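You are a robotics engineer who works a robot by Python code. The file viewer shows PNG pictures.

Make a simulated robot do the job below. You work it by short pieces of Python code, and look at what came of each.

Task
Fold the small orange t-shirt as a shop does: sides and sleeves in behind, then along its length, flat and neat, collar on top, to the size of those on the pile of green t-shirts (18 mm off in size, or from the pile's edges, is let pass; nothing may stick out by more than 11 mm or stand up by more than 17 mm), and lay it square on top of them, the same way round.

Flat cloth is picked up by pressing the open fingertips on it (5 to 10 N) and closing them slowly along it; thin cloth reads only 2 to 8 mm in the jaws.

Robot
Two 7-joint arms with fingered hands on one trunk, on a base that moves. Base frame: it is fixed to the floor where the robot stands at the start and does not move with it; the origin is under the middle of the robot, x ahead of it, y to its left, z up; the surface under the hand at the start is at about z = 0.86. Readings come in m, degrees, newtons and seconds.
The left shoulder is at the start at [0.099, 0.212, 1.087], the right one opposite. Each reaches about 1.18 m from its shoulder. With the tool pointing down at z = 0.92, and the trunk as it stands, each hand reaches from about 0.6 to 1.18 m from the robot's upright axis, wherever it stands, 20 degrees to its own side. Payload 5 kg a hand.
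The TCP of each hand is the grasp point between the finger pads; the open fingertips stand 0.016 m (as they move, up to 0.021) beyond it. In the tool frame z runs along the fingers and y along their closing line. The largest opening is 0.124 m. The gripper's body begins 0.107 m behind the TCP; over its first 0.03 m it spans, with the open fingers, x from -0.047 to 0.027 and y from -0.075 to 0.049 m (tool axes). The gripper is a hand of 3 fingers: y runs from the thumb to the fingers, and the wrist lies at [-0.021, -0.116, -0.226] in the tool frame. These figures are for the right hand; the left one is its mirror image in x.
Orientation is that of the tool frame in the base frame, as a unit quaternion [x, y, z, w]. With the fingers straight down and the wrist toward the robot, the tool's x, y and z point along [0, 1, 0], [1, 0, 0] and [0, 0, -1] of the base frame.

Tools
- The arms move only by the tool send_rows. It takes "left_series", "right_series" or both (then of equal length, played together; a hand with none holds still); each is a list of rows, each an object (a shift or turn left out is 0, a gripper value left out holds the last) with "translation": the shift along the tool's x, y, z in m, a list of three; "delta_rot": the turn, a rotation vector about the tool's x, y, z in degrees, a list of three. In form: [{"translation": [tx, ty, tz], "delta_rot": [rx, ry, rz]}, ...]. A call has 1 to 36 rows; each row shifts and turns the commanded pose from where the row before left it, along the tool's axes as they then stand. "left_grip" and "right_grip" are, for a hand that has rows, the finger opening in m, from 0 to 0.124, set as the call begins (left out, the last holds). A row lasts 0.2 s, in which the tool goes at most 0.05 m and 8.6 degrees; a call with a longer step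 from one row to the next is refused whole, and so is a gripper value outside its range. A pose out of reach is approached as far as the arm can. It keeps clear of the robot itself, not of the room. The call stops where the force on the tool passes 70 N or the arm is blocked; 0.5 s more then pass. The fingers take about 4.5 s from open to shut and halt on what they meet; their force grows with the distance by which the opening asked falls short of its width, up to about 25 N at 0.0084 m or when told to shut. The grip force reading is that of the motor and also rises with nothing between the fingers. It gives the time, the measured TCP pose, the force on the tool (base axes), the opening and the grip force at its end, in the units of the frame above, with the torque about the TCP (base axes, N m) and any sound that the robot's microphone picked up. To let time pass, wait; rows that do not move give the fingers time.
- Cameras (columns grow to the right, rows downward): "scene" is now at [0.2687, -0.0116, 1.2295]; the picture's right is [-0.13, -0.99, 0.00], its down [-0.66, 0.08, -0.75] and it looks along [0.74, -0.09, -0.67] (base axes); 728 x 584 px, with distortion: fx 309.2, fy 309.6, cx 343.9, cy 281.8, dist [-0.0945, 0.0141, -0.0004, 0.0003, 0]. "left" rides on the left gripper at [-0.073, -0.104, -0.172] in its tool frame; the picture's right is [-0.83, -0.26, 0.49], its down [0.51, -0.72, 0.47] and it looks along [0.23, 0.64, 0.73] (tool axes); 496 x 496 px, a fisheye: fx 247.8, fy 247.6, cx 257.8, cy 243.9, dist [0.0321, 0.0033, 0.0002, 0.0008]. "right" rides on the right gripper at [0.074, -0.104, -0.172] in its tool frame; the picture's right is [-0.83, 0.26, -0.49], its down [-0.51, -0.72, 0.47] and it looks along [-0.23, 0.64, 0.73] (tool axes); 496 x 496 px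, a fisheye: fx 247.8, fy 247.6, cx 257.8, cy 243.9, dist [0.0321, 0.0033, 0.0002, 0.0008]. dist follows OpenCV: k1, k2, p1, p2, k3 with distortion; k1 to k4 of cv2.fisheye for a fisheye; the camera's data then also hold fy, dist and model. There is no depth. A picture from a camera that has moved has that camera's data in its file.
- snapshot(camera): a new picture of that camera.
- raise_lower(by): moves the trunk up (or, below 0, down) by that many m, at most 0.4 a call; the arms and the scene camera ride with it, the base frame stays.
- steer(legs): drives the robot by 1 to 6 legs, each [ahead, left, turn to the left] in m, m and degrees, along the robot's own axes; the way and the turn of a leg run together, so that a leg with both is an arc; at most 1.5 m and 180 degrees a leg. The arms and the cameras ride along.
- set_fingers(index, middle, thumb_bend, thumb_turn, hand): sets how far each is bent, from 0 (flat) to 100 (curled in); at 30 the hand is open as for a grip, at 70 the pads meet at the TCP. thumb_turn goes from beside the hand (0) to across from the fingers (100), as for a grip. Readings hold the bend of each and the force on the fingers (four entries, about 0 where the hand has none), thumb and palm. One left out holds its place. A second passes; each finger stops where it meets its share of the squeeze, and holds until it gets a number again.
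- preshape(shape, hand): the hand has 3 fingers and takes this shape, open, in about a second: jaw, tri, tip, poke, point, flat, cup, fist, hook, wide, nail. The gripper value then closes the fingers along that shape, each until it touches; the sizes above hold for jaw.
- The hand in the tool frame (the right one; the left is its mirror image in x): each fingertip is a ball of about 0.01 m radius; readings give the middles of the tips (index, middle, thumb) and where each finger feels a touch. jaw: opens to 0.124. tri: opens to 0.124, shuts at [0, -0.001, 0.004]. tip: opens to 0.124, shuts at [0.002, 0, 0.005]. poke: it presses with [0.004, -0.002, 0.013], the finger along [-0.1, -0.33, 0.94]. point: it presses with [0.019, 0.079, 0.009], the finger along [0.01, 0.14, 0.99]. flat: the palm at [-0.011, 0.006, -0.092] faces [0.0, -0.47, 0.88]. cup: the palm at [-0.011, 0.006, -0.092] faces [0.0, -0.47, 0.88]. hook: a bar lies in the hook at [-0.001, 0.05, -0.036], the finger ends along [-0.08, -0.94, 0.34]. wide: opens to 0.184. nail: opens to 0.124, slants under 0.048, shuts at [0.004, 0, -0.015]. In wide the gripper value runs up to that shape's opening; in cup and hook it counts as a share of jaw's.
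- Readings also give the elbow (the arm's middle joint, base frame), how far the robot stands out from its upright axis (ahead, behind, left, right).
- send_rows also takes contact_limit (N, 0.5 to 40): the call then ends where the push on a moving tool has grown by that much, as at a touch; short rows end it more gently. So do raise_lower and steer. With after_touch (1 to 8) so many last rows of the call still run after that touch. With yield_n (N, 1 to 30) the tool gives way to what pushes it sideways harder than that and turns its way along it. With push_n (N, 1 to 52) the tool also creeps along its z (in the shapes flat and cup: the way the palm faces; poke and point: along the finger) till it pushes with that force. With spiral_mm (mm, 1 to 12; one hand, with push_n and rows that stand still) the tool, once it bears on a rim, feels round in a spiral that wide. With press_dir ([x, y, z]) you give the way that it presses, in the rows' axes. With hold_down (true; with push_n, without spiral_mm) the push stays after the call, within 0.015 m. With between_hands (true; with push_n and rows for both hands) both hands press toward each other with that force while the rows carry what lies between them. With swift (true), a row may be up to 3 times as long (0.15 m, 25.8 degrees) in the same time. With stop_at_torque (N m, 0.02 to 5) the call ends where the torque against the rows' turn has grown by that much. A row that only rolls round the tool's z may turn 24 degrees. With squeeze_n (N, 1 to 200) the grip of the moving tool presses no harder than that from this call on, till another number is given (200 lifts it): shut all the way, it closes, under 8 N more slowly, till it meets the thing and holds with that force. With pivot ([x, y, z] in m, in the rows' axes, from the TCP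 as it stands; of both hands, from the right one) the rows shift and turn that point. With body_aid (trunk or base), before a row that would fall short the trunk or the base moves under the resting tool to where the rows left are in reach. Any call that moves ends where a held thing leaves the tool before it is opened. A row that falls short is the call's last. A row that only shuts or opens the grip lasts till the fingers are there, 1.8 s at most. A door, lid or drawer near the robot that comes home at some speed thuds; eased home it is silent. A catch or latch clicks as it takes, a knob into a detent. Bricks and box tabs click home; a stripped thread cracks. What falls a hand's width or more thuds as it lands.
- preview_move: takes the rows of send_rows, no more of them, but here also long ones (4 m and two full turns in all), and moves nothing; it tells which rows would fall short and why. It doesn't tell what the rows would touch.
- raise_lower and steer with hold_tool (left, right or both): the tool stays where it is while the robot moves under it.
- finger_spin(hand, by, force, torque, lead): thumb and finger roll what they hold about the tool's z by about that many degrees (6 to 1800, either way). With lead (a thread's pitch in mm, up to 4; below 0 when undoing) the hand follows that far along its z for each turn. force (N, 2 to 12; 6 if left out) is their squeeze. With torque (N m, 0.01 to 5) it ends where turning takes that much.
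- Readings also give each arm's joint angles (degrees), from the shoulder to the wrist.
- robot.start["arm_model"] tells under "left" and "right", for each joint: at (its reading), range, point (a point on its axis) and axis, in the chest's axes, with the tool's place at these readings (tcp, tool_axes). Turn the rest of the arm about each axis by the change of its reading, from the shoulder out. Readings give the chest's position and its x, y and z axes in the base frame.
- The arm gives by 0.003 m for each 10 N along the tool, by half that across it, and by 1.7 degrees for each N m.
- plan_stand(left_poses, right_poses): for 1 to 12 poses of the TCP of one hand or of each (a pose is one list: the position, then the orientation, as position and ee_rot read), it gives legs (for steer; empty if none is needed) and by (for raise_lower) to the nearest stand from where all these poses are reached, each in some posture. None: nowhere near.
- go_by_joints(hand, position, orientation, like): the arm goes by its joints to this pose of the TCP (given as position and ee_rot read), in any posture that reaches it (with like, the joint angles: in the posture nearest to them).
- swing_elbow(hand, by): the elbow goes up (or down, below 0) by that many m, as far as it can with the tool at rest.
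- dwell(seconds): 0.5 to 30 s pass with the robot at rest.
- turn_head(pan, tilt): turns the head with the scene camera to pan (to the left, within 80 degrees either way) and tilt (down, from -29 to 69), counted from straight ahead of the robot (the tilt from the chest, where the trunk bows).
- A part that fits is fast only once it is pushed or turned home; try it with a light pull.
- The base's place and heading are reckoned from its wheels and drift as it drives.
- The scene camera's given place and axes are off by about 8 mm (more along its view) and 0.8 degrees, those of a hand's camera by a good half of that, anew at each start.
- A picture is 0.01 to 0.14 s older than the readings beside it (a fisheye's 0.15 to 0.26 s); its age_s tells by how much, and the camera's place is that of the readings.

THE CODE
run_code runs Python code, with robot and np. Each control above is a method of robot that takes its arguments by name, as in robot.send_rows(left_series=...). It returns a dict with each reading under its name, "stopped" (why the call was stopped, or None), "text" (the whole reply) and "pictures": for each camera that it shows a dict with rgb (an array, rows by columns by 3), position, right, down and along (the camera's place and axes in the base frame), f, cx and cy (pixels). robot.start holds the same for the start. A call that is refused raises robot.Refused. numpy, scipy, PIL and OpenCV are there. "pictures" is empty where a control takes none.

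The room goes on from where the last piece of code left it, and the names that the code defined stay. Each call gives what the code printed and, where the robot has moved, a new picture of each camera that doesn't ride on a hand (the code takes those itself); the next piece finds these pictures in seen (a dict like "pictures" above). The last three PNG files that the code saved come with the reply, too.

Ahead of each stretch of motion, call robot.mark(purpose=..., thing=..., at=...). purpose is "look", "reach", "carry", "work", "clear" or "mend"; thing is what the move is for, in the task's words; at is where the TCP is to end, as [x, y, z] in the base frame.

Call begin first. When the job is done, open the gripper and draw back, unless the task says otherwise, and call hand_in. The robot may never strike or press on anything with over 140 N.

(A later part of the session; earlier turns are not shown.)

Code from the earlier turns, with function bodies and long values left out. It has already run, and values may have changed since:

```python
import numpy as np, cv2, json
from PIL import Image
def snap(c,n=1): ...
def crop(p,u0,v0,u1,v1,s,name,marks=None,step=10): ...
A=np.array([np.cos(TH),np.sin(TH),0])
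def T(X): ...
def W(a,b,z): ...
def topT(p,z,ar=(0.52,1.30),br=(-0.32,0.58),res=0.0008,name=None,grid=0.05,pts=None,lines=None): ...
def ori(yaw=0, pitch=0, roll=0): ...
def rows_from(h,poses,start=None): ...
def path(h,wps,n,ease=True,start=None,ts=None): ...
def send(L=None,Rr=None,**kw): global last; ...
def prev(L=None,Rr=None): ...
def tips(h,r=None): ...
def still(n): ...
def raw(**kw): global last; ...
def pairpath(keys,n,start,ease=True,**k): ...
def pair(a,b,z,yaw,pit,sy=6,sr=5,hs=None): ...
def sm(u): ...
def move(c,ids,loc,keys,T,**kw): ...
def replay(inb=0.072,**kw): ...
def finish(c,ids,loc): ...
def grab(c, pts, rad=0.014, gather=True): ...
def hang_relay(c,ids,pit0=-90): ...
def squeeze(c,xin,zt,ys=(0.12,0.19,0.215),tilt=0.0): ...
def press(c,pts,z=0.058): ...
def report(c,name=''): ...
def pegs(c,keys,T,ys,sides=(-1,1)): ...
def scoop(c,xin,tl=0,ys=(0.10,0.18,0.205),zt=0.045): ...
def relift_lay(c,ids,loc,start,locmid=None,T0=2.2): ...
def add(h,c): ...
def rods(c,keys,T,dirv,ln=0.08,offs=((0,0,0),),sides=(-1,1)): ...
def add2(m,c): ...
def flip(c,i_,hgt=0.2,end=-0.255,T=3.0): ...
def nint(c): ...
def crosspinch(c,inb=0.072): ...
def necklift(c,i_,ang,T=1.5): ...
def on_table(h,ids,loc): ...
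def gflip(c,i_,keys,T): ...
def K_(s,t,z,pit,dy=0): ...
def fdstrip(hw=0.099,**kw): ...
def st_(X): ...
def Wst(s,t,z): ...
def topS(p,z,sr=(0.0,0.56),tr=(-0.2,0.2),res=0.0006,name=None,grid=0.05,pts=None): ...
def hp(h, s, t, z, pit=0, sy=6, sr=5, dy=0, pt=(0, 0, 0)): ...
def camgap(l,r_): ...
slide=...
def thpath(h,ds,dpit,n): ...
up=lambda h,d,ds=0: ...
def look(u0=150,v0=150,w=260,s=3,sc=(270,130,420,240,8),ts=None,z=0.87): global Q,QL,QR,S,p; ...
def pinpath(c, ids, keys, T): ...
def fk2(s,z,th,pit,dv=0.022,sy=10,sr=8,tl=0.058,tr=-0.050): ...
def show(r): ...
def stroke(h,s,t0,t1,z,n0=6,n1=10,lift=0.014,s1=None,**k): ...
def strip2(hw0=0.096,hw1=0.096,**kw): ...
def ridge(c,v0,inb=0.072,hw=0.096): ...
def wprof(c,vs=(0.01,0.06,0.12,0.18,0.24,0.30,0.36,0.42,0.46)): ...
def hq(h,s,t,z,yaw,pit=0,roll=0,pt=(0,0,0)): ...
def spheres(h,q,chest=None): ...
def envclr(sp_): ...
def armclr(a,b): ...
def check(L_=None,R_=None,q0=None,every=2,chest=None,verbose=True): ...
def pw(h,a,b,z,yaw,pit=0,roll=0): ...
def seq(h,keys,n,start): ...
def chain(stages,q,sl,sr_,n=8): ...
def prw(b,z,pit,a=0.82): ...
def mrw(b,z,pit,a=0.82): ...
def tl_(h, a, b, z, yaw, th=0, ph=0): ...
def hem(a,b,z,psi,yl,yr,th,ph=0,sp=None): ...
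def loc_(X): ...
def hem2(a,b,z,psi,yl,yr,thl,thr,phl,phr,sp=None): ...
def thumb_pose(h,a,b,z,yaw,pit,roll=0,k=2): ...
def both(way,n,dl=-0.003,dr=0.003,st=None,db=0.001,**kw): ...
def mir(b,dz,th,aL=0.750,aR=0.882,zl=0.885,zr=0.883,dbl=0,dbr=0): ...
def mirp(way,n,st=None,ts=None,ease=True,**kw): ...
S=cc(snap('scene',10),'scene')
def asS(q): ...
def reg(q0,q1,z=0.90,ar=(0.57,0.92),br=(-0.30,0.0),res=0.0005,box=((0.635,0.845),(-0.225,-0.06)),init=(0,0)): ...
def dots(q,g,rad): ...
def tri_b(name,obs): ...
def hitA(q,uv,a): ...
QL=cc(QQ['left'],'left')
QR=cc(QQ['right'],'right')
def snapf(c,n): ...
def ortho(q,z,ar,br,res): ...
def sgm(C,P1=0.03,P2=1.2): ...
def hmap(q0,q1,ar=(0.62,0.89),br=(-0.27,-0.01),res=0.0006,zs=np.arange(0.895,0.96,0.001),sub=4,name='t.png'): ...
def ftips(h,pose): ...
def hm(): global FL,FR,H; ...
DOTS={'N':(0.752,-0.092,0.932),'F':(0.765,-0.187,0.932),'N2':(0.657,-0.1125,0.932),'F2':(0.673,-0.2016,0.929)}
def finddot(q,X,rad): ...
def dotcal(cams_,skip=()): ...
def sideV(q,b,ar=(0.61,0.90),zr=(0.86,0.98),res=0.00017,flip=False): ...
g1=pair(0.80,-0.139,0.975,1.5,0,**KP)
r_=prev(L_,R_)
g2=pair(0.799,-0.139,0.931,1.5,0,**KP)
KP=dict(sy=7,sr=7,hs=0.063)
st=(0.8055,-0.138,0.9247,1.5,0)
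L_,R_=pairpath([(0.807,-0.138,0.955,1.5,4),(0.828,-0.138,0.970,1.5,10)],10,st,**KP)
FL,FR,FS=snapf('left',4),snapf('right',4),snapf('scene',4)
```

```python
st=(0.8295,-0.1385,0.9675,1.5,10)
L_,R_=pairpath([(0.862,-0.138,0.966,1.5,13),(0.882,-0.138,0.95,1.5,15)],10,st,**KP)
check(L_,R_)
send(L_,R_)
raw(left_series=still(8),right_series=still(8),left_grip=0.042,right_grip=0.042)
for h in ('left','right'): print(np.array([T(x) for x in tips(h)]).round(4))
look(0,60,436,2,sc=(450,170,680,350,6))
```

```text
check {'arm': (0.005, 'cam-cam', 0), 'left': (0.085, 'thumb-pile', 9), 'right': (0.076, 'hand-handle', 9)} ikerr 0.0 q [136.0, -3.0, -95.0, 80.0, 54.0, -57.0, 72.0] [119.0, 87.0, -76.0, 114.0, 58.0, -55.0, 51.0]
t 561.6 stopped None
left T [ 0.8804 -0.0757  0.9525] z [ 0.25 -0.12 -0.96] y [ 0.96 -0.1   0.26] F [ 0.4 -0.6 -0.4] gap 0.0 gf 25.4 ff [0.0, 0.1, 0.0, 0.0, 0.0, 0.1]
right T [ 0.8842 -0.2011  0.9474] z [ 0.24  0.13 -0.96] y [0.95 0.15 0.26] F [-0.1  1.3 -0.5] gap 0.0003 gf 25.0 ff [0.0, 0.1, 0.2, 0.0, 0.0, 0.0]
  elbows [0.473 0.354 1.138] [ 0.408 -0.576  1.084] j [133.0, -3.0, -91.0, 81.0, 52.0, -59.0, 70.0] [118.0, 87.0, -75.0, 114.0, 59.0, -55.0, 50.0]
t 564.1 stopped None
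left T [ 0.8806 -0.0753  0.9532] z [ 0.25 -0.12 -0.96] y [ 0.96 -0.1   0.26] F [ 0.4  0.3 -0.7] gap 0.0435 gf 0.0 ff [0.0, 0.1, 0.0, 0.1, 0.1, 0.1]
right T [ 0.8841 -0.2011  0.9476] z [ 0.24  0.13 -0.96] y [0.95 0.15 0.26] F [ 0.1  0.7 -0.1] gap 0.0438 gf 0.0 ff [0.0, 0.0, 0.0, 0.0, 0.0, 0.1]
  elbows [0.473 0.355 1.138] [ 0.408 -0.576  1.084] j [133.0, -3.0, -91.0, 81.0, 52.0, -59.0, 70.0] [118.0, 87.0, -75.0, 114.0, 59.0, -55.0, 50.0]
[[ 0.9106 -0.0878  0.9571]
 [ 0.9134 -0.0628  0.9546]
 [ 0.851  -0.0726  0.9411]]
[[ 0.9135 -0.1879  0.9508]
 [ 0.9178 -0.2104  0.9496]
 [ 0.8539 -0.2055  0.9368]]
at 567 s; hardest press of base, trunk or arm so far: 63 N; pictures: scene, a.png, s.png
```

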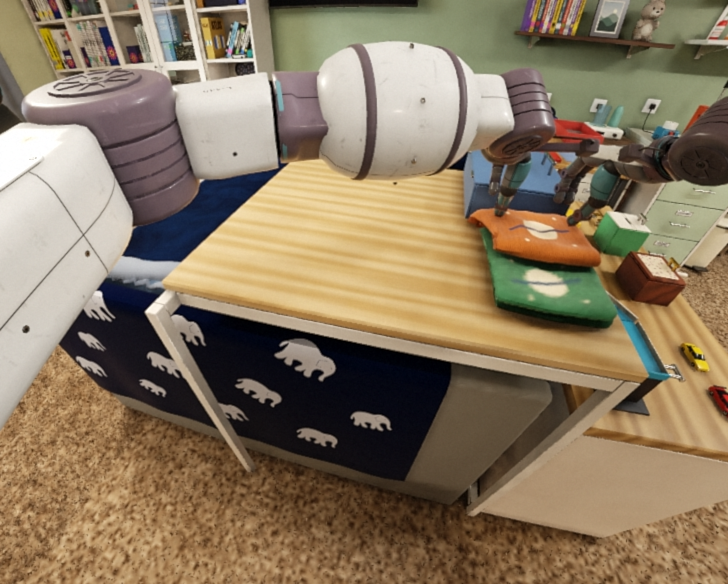

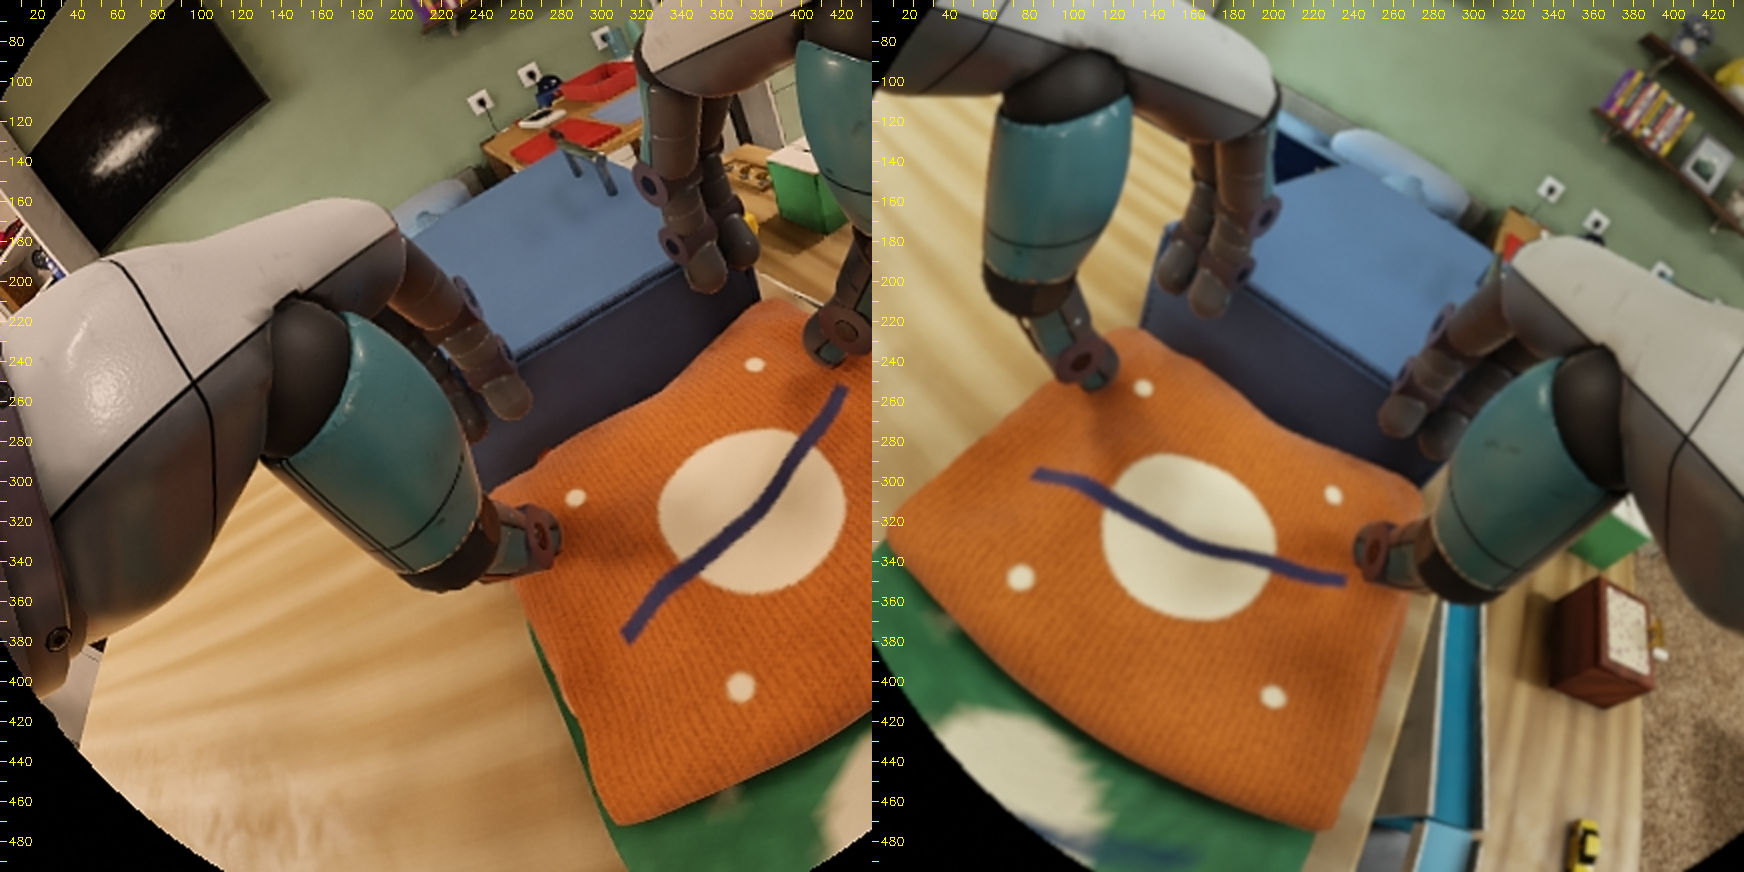

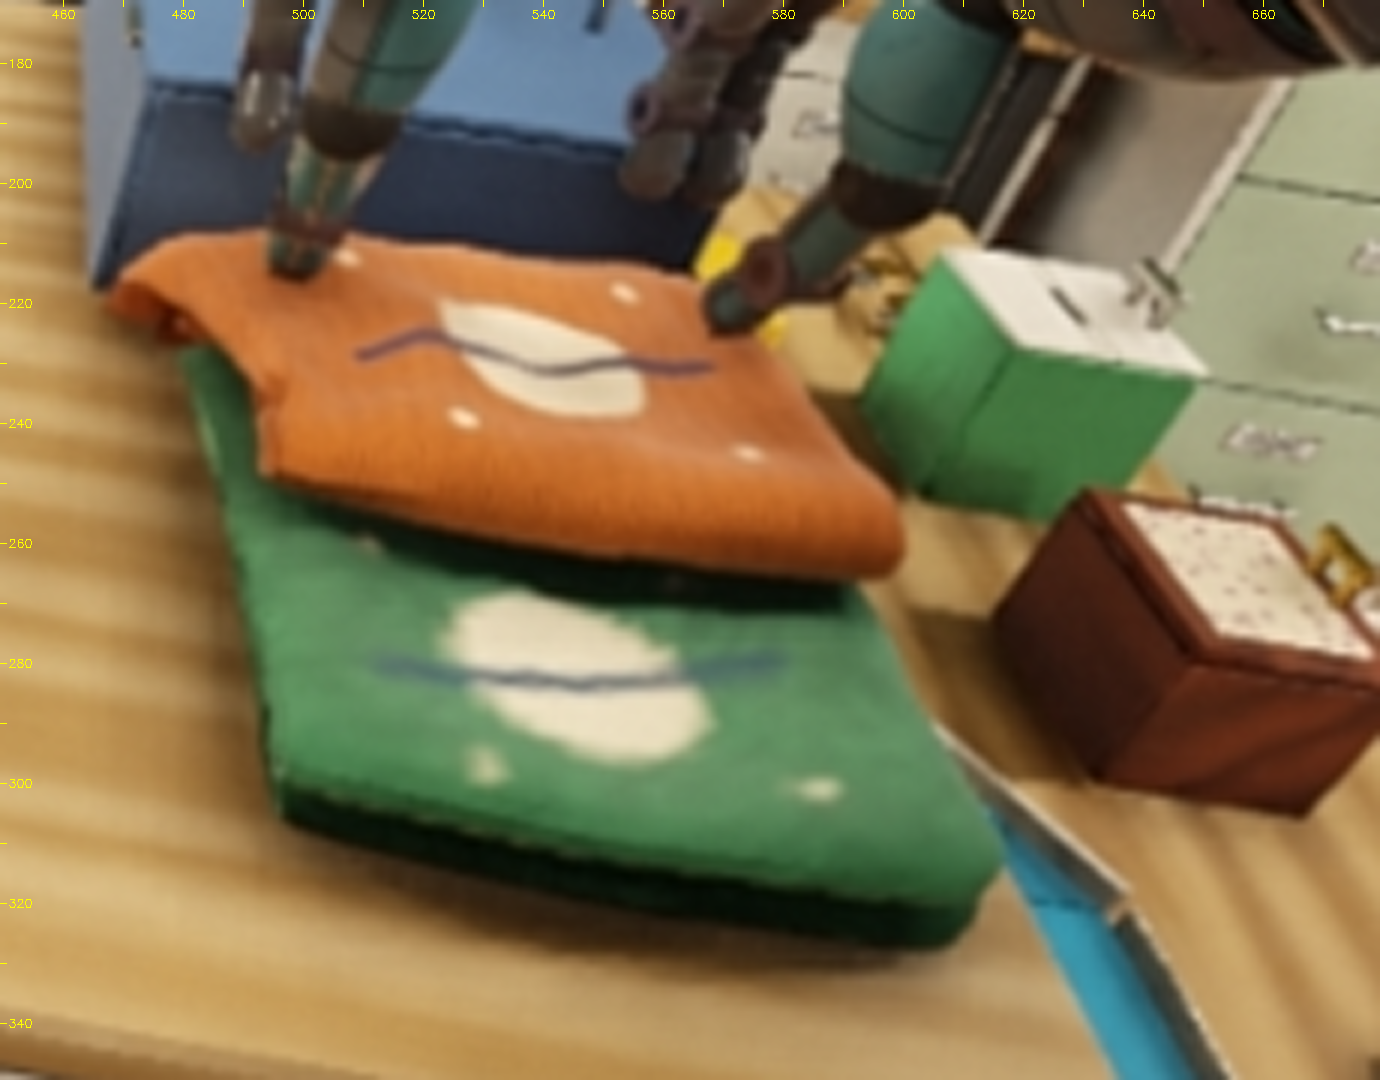

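```python
FL,FR,FS=snapf('left',8),snapf('right',8),snapf('scene',8)
DOTS={'N':(0.86,-0.088,0.932),'F':(0.875,-0.183,0.928),'N2':(0.765,-0.109,0.935),'F2':(0.782,-0.198,0.93)}
dotcal(dict(S=FS,L=FL,R=FR))
Image.fromarray(np.hstack([topT(q,0.92,(0.66,0.98),(-0.29,0.01),0.0005,None,grid=0.02) for q in (QL,QR,S)])).save('b.png')
H=hmap(FL,FR,ar=(0.66,0.93))
tri_b('cornerL',[(S,(494,248),0),(QL,(310,471),0),(QR,(8,320),0)]);tri_b('cornerR',[(S,(599,263),0),(QR,(228,474),0)])
```

```text
N [ 0.8599 -0.0909  0.9349] h 30.9 {'S': [0.5, 0.2], 'L': [-1.5, 1.5], 'R': [1.2, -0.2]}
F [ 0.8732 -0.1848  0.9304] h 26.4 {'S': [0.4, -0.1], 'L': [-0.6, 1.6], 'R': [0.9, -0.3]}
N2 [ 0.7656 -0.1109  0.9342] h 30.2 {'S': [0.5, 0.0], 'L': [-1.8, 2.4], 'R': [1.7, -0.1]}
F2 [ 0.782  -0.1996  0.9284] h 24.4 {'S': [0.2, -0.2], 'L': [-0.5, 2.3], 'R': [1.6, -0.3]}
{'S': array([-0.41,  0.04]), 'L': array([ 1.12, -1.94]), 'R': array([-1.36,  0.2 ])}
Traceback (most recent call last):
  File "code243", line 5, in <module>
    H=hmap(FL,FR,ar=(0.66,0.93))
  File "code230", line 43, in hmap
    c=int((br[1]-b)/res*2); cv2.putText(col,f'{(Hf[r//2,c//2]-0.904)*1000:.0f}',(c-8,r+4),0,0.5,(0,0,0),1)
                                                ~~^^^^^^^^^^^
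IndexError: index 483 is out of bounds for axis 0 with size 451
at 576 s; hardest press of base, trunk or arm so far: 63 N; pictures: b.png
```

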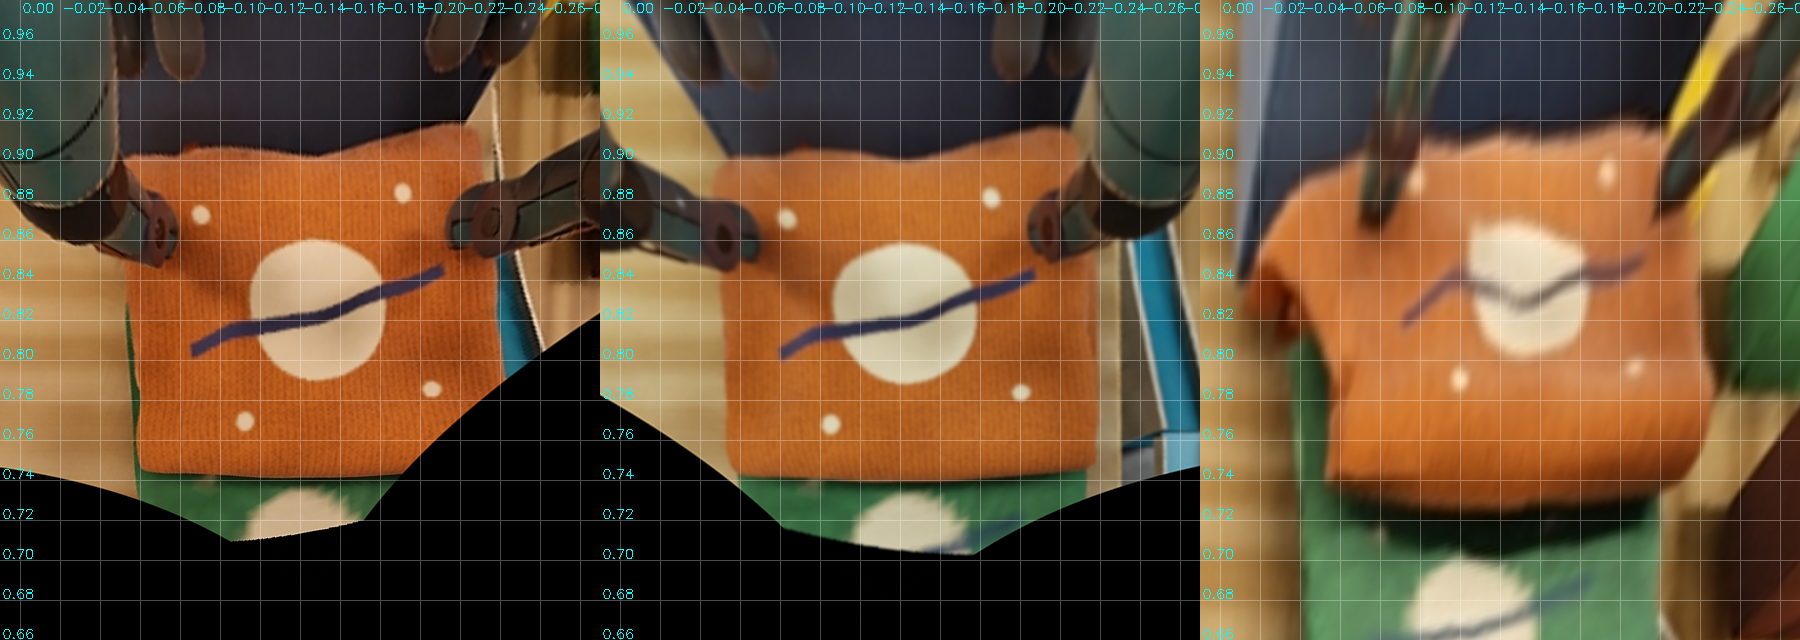

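```python
KP=dict(sy=7,sr=7,hs=0.0635)
st=(0.8824,-0.138,0.9503,1.5,15)
L_,R_=pairpath([(0.868,-0.139,0.975,1.5,14),(0.765,-0.147,0.972,1,12),(0.748,-0.149,0.952,0.7,12)],14,st,**KP)
q=check(L_,R_)
L3,R3=pairpath([(0.748,-0.149,0.9245,0.7,12),(0.76,-0.149,0.93,0.7,12),(0.648,-0.145,0.93,-0.8,10)],16,(0.748,-0.149,0.952,0.7,12),**KP)
check(L3,R3,q0=q); prev(L_+L3,R_+R3)
robot.mark(purpose='mend',thing='fold edge of the orange t-shirt, to draw it back straight',at=[float(v) for v in pair(0.748,-0.149,0.9245,0.7,12,**KP)[0][0]])
send(L_,R_,left_grip=0.027,right_grip=0.027)
for h in ('left','right'): print(np.array([T(x) for x in tips(h)]).round(4))
look(0,60,436,2,sc=(450,170,680,350,6))
pts=np.array([T(x) for h in ('left','right') for x in tips(h)])
Image.fromarray(np.hstack([topT(q,0.92,(0.66,0.98),(-0.29,0.01),0.0005,None,grid=0.02,pts=pts) for q in (QL,QR,S)])).save('b.png')
```

```text
check {'arm': (0.006, 'cam-cam', 2), 'left': (0.09, 'thumb-pile', 13), 'right': (0.082, 'hand-handle', 0)} ikerr 0.0 q [135.0, 2.0, -90.0, 101.0, 52.0, -70.0, 81.0] [119.0, 99.0, -75.0, 131.0, 61.0, -60.0, 57.0]
check {'arm': (0.006, 'cam-cam', 4), 'left': (0.063, 'thumb-pile', 2), 'right': (0.057, 'thumb-pile', 2)} ikerr 0.0043 q [135.0, 5.0, -91.0, 115.0, 51.0, -75.0, 89.0] [120.0, 107.0, -77.0, 144.0, 60.0, -62.0, 63.0]
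right hand would fall short: row 30 (row 30: joint 4 at its end (1 is at the shoulder); short by 0.008 m and 0.0 degrees; the last pose is in reach with the trunk moved by -0.1 m; with body_aid the robot looks for a place from which the rows are in reach)
left fingertips at the last pose, as now bent (base frame): [[0.593, -0.343, 0.935], [0.605, -0.322, 0.932], [0.543, -0.305, 0.924]]
right fingertips at the last pose, as now bent (base frame): [[0.552, -0.438, 0.928], [0.546, -0.46, 0.925], [0.49, -0.429, 0.918]]
t 582.1 stopped None
left T [ 0.7476 -0.0849  0.9554] z [ 0.19 -0.11 -0.97] y [ 0.97 -0.11  0.21] F [0.6 0.7 0. ] gap 0.025 gf 0.2 ff [0.0, 0.0, 0.1, 0.1, 0.0, 0.1]
right T [ 0.7483 -0.2128  0.949 ] z [ 0.19  0.12 -0.97] y [0.97 0.13 0.21] F [ 0.2  0.7 -0.4] gap 0.0278 gf 0.0 ff [0.1, 0.1, 0.1, 0.0, 0.0, 0.1]
  elbows [0.458 0.395 1.156] [ 0.316 -0.616  1.096] j [135.0, 2.0, -90.0, 101.0, 52.0, -70.0, 81.0] [121.0, 99.0, -76.0, 132.0, 61.0, -60.0, 57.0]
[[ 0.7701 -0.0953  0.9558]
 [ 0.7728 -0.072   0.9538]
 [ 0.7242 -0.0825  0.9464]]
[[ 0.7701 -0.2007  0.9493]
 [ 0.774  -0.2238  0.9476]
 [ 0.7255 -0.2156  0.9411]]
at 582 s; hardest press of base, trunk or arm so far: 63 N; pictures: scene, a.png, s.png, b.png
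```

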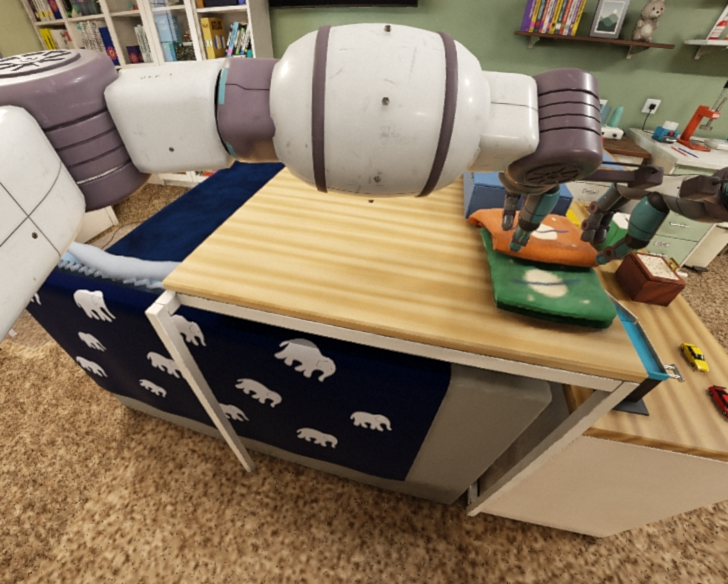

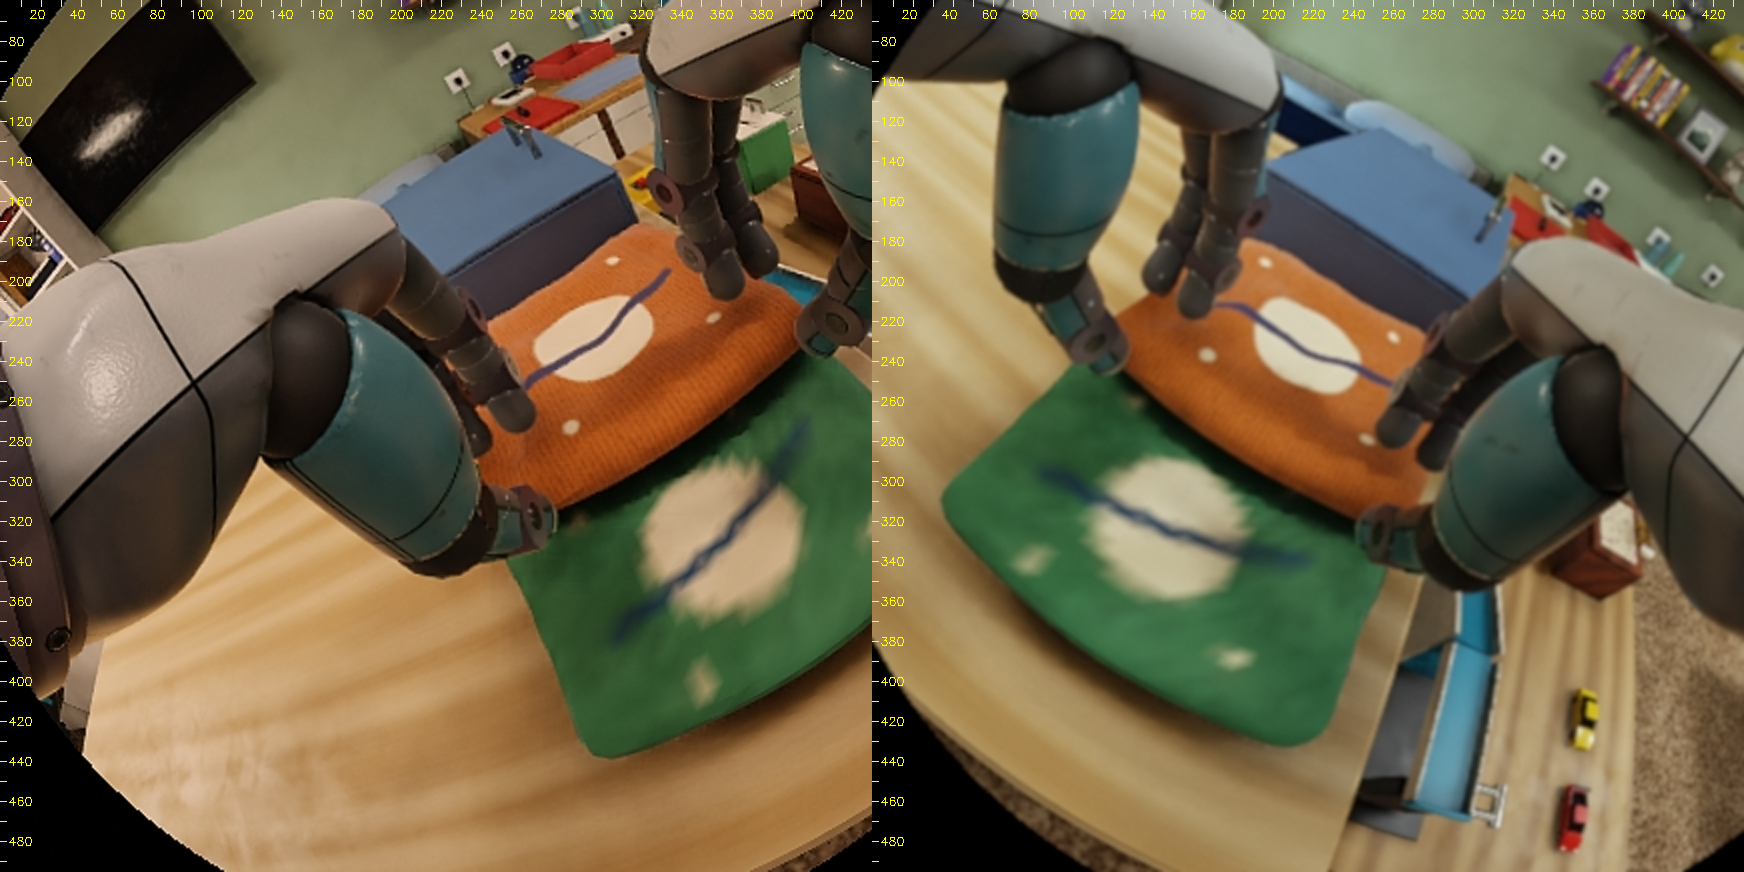

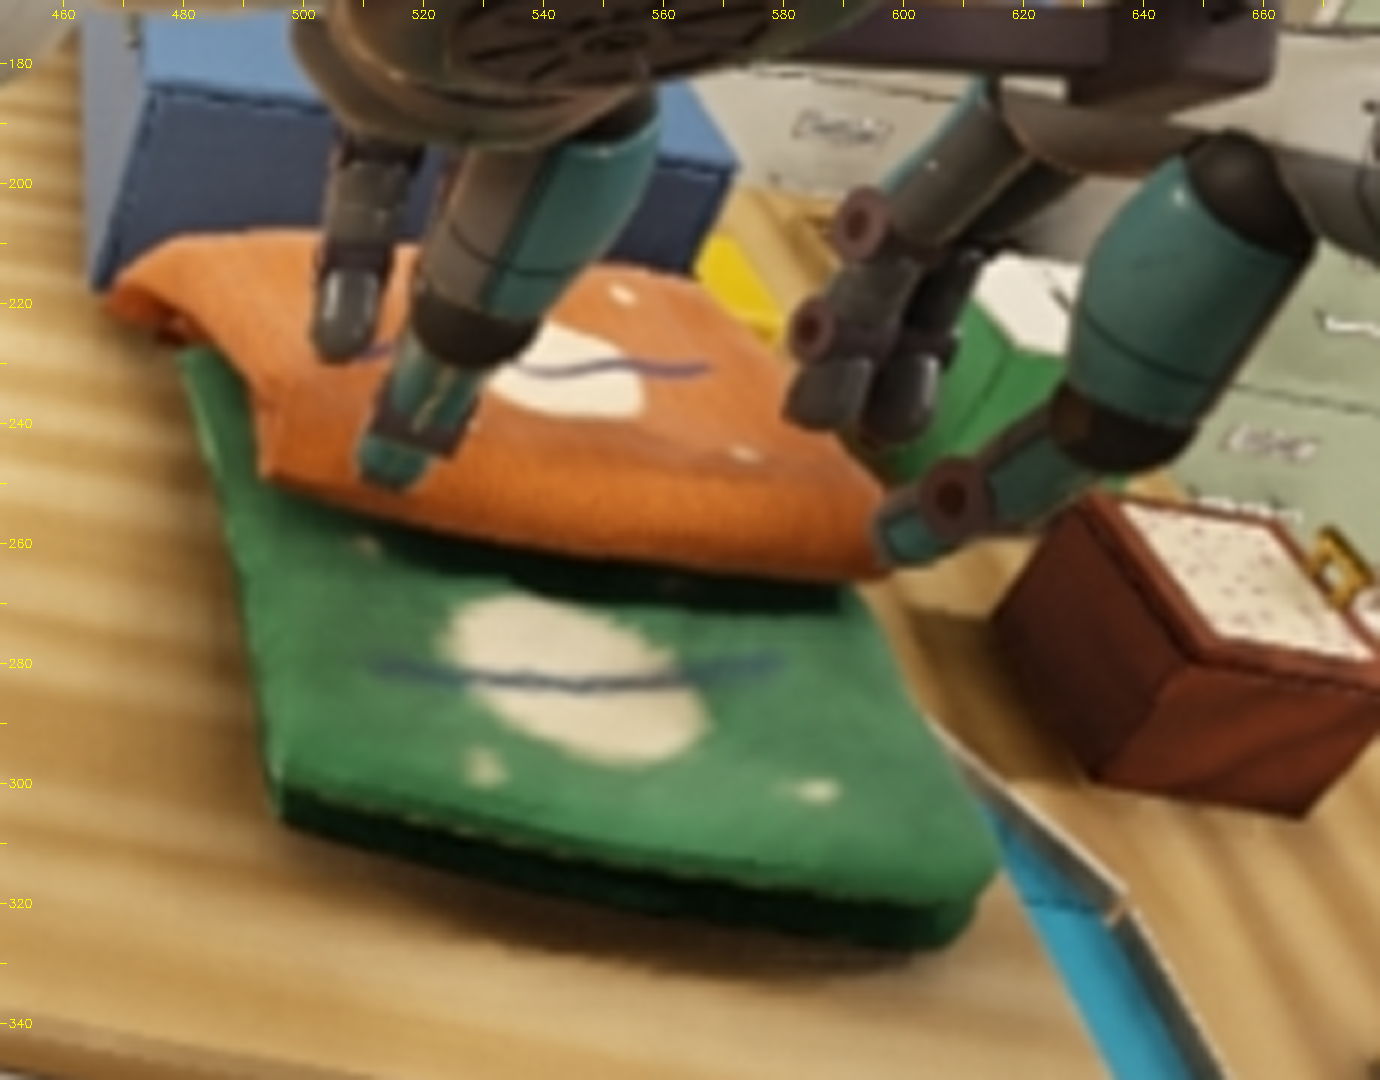

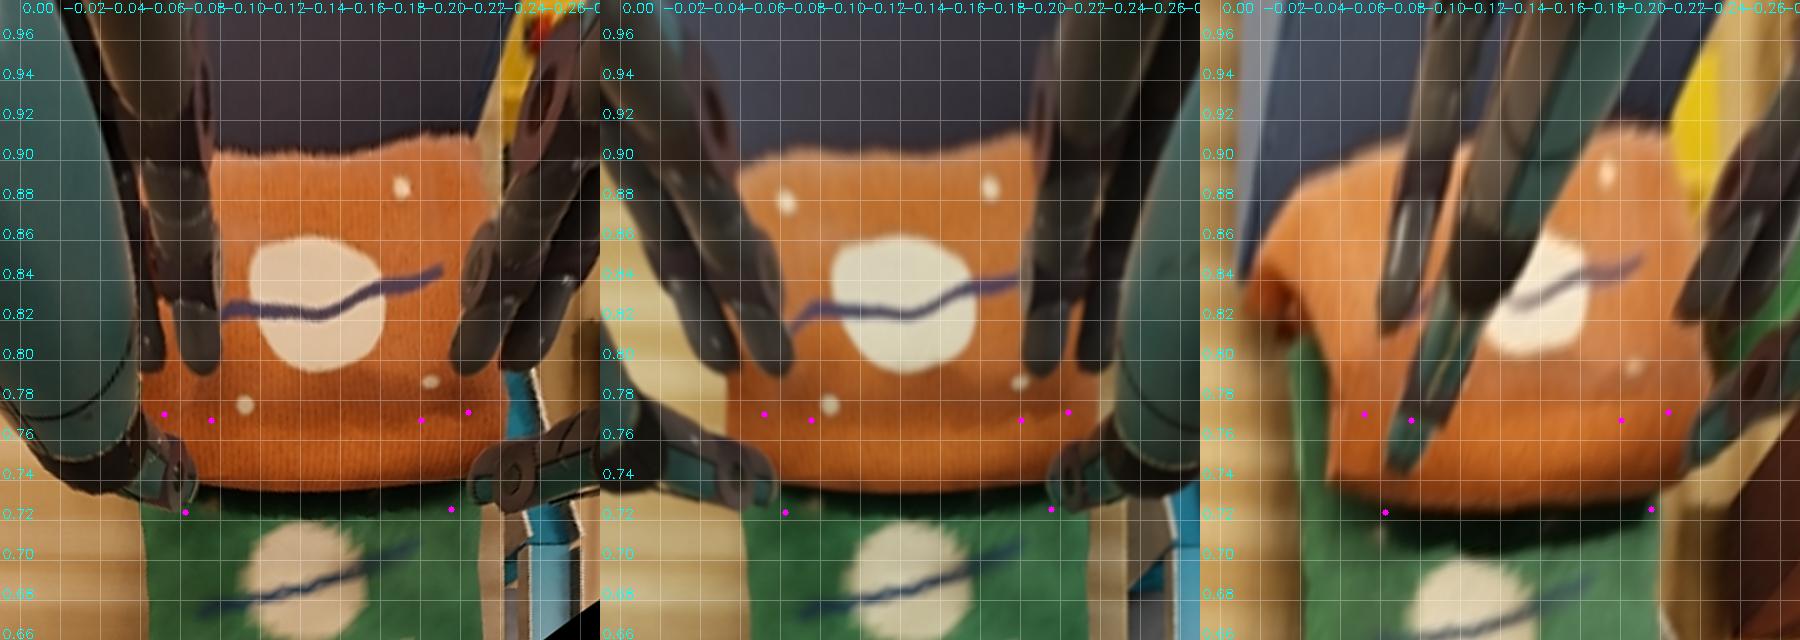

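```python
g=pair(0.748,-0.149,0.9235,0.7,12,**KP)
send(path('left',[g[0]],7),path('right',[g[1]],7),contact_limit=6)
for h in ('left','right'): print(np.array([T(x) for x in tips(h)]).round(4))
raw(left_series=slide('left',0.011*A,5)+still(4),right_series=slide('right',0.011*A,5)+still(4),left_grip=0.0,right_grip=0.0)
for h in ('left','right'): print(np.array([T(x) for x in tips(h)]).round(4))
look(0,60,436,2,sc=(450,170,680,350,6))
```

```text
t 583.9 stopped None
left T [ 0.7468 -0.0859  0.9266] z [ 0.2  -0.12 -0.97] y [ 0.97 -0.11  0.21] F [ 0.4  0.5 -0.2] gap 0.025 gf 0.1 ff [0.0, 0.0, 0.0, 0.1, 0.0, 0.0]
right T [ 0.7484 -0.2117  0.9205] z [ 0.19  0.12 -0.97] y [0.97 0.13 0.2 ] F [0.2 0.4 0.4] gap 0.0278 gf 0.0 ff [0.0, 0.0, 0.1, 0.0, 0.0, 0.0]
  elbows [0.46  0.398 1.139] [ 0.314 -0.616  1.097] j [133.0, 2.0, -92.0, 102.0, 49.0, -69.0, 82.0] [118.0, 99.0, -78.0, 132.0, 57.0, -57.0, 59.0]
[[ 0.7692 -0.0965  0.9273]
 [ 0.7721 -0.0733  0.925 ]
 [ 0.7235 -0.0833  0.9174]]
[[ 0.7702 -0.1996  0.9208]
 [ 0.7741 -0.2227  0.9189]
 [ 0.7255 -0.2144  0.9127]]
t 585.9 stopped None
left T [ 0.7572 -0.0859  0.9275] z [ 0.2  -0.12 -0.97] y [ 0.97 -0.11  0.21] F [0.8 0.3 1.7] gap 0.0 gf 24.8 ff [0.0, 0.1, 0.0, 0.0, 0.1, 0.0]
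right T [ 0.7591 -0.2113  0.9228] z [ 0.19  0.13 -0.97] y [0.97 0.13 0.21] F [-0.3  0.6  5.4] gap 0.0 gf 24.8 ff [0.0, 0.0, 0.1, 0.0, 0.1, 0.0]
  elbows [0.461 0.394 1.137] [ 0.322 -0.614  1.096] j [133.0, 2.0, -92.0, 100.0, 49.0, -68.0, 81.0] [118.0, 98.0, -78.0, 130.0, 57.0, -57.0, 58.0]
[[ 0.7617 -0.0961  0.9231]
 [ 0.7624 -0.072   0.9221]
 [ 0.7476 -0.0863  0.9201]]
[[ 0.7629 -0.2011  0.9192]
 [ 0.7671 -0.2246  0.918 ]
 [ 0.7493 -0.2123  0.9181]]
at 587 s; hardest press of base, trunk or arm so far: 63 N; pictures: scene, a.png, s.png
```

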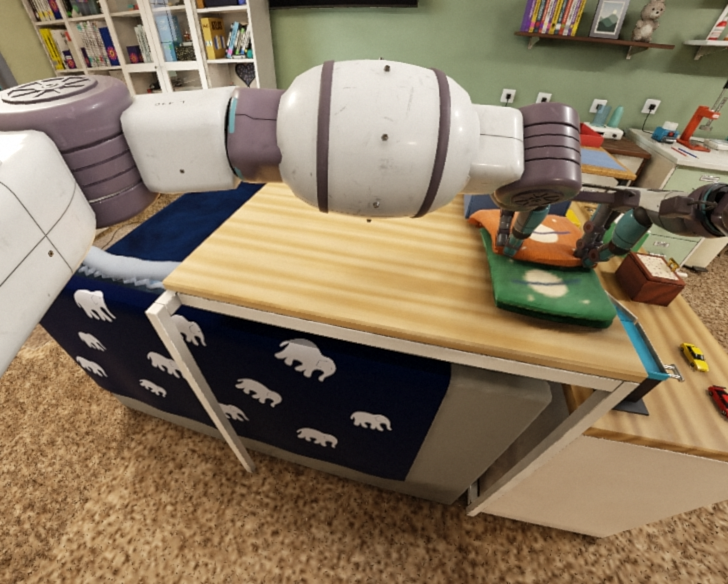

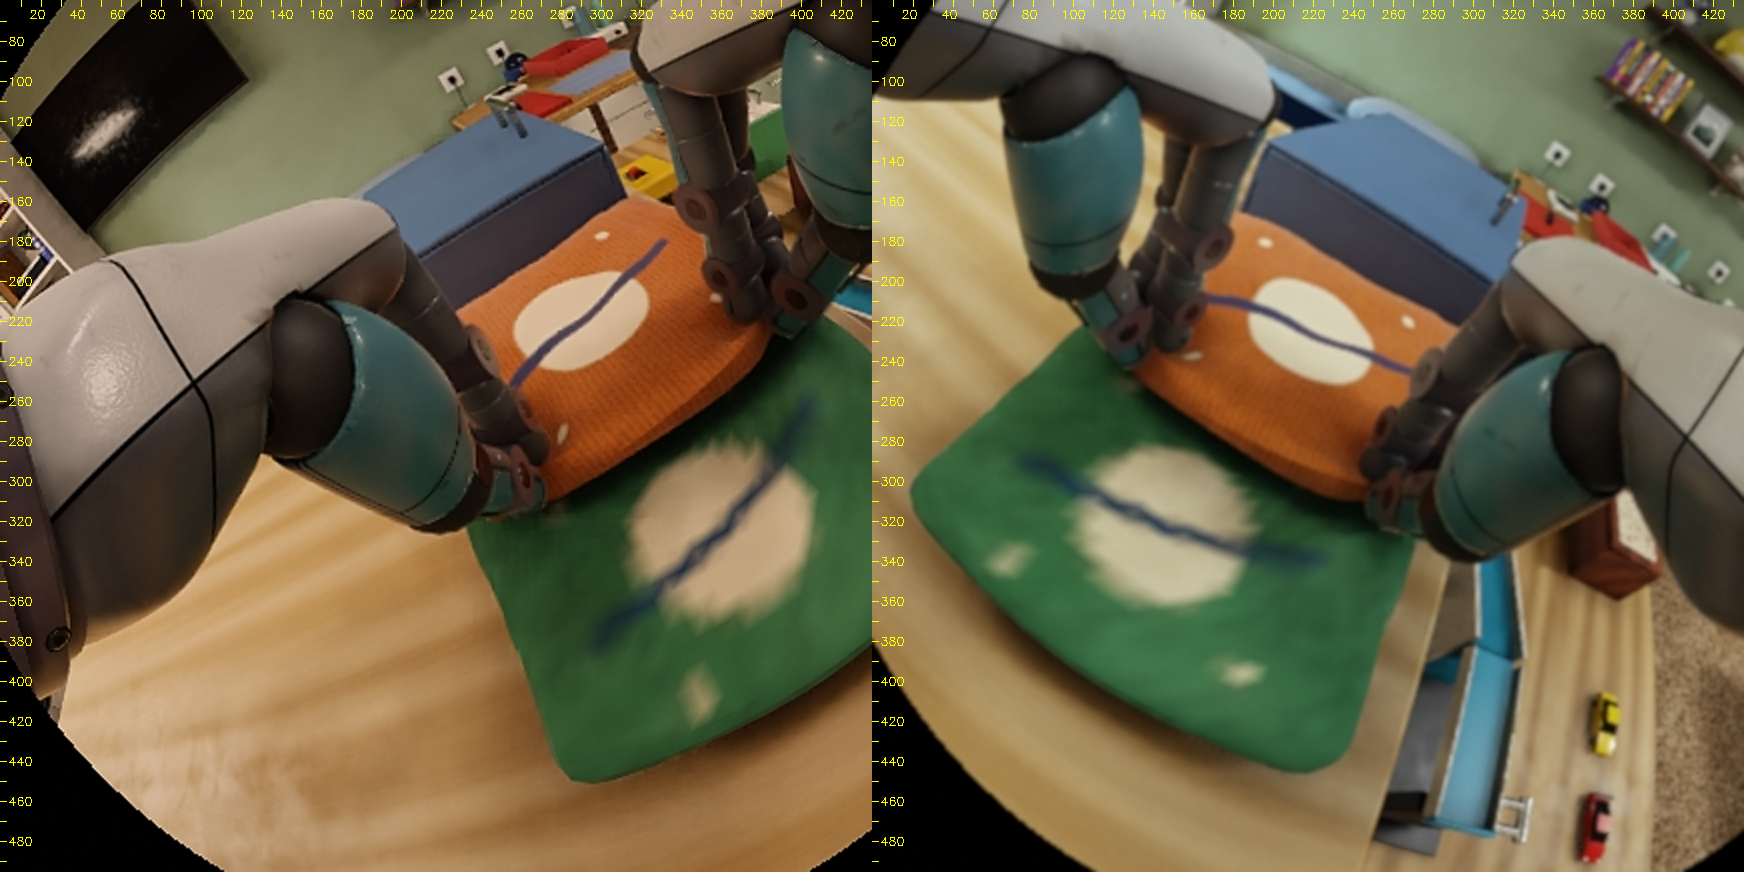

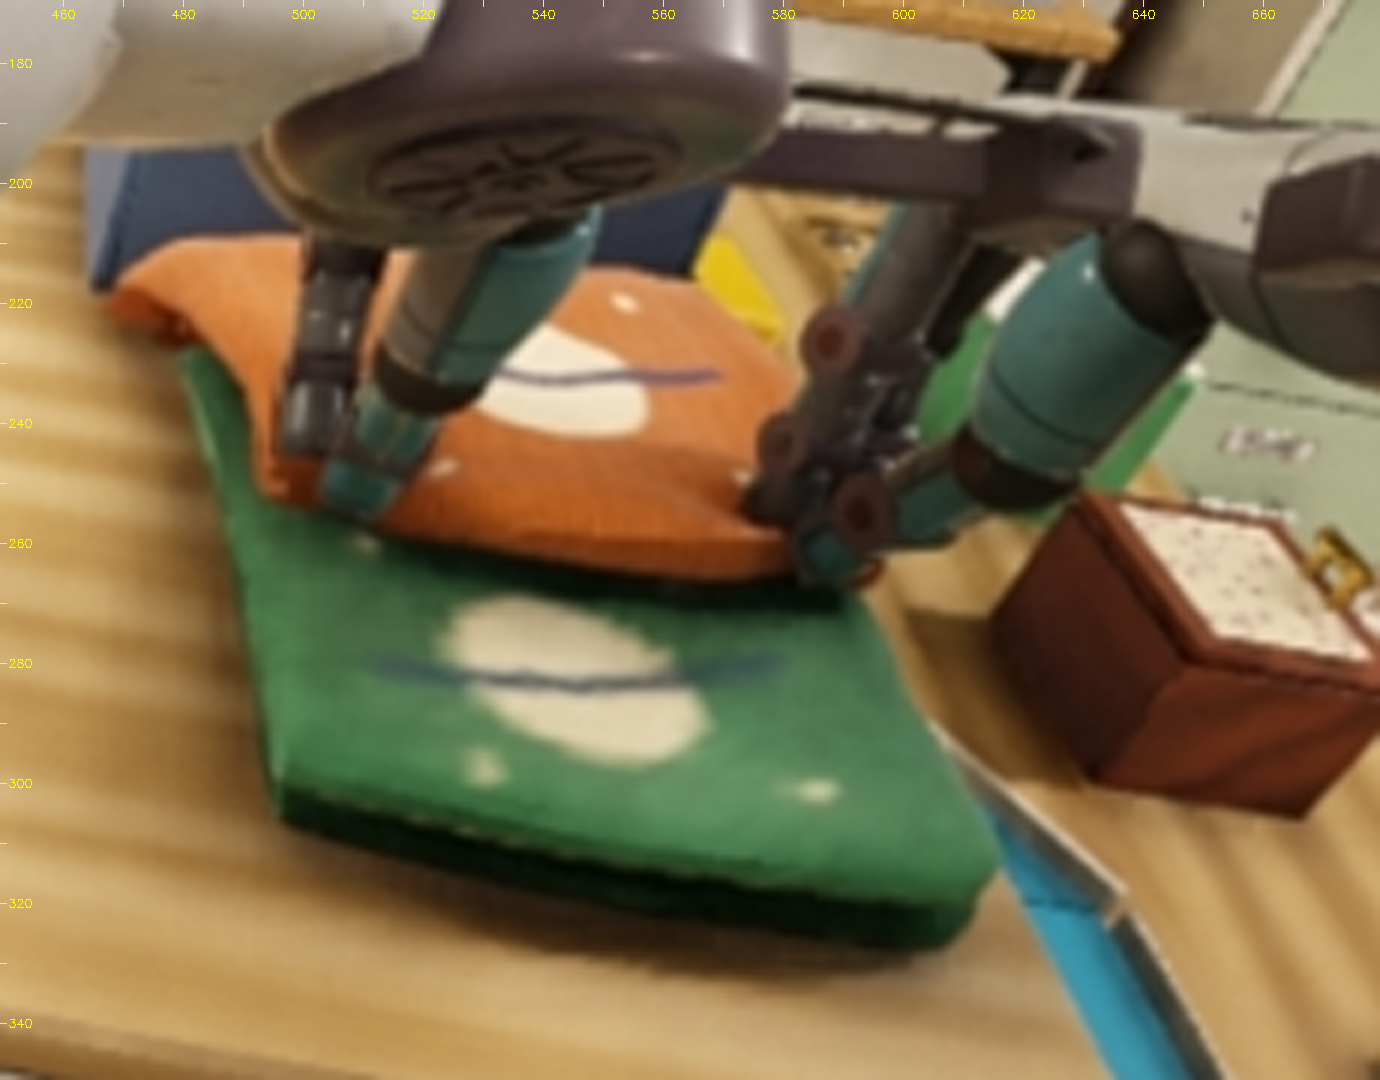

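```python
g=pair(0.755,-0.1487,0.938,0.7,11,**KP)
send(path('left',[g[0]],4),path('right',[g[1]],4))
for h in ('left','right'): print(np.array([T(x) for x in tips(h)]).round(4))
QQ={c:snap(c,6) for c in ('left','right')}
Image.fromarray(np.hstack([crop(QQ['left'],220,150,440,350,4,None),crop(QQ['right'],90,150,310,350,4,None)])).save('a.png')
crop(snap('scene',4),470,200,620,290,10,'s.png');
```

```text
t 588.4 stopped None
left T [ 0.7549 -0.0853  0.9397] z [ 0.17 -0.12 -0.98] y [ 0.98 -0.11  0.18] F [ 0.8  0.1 -0.7] gap 0.0 gf 24.4 ff [0.0, 0.0, 0.0, 0.1, 0.0, 0.0]
right T [ 0.7567 -0.2125  0.9315] z [ 0.17  0.12 -0.98] y [0.97 0.13 0.19] F [ 0.3  1.3 -0.2] gap 0.0 gf 25.1 ff [0.0, 0.1, 0.0, 0.1, 0.0, 0.0]
  elbows [0.46  0.393 1.15 ] [ 0.323 -0.613  1.098] j [134.0, 2.0, -91.0, 99.0, 53.0, -69.0, 80.0] [118.0, 98.0, -77.0, 130.0, 60.0, -58.0, 57.0]
[[ 0.7593 -0.0954  0.9351]
 [ 0.7599 -0.0714  0.9342]
 [ 0.7451 -0.0857  0.9325]]
[[ 0.759  -0.2006  0.9279]
 [ 0.7646 -0.2258  0.9266]
 [ 0.7475 -0.214   0.9267]]
at 589 s; hardest press of base, trunk or arm so far: 63 N; pictures: scene, a.png, s.png
```

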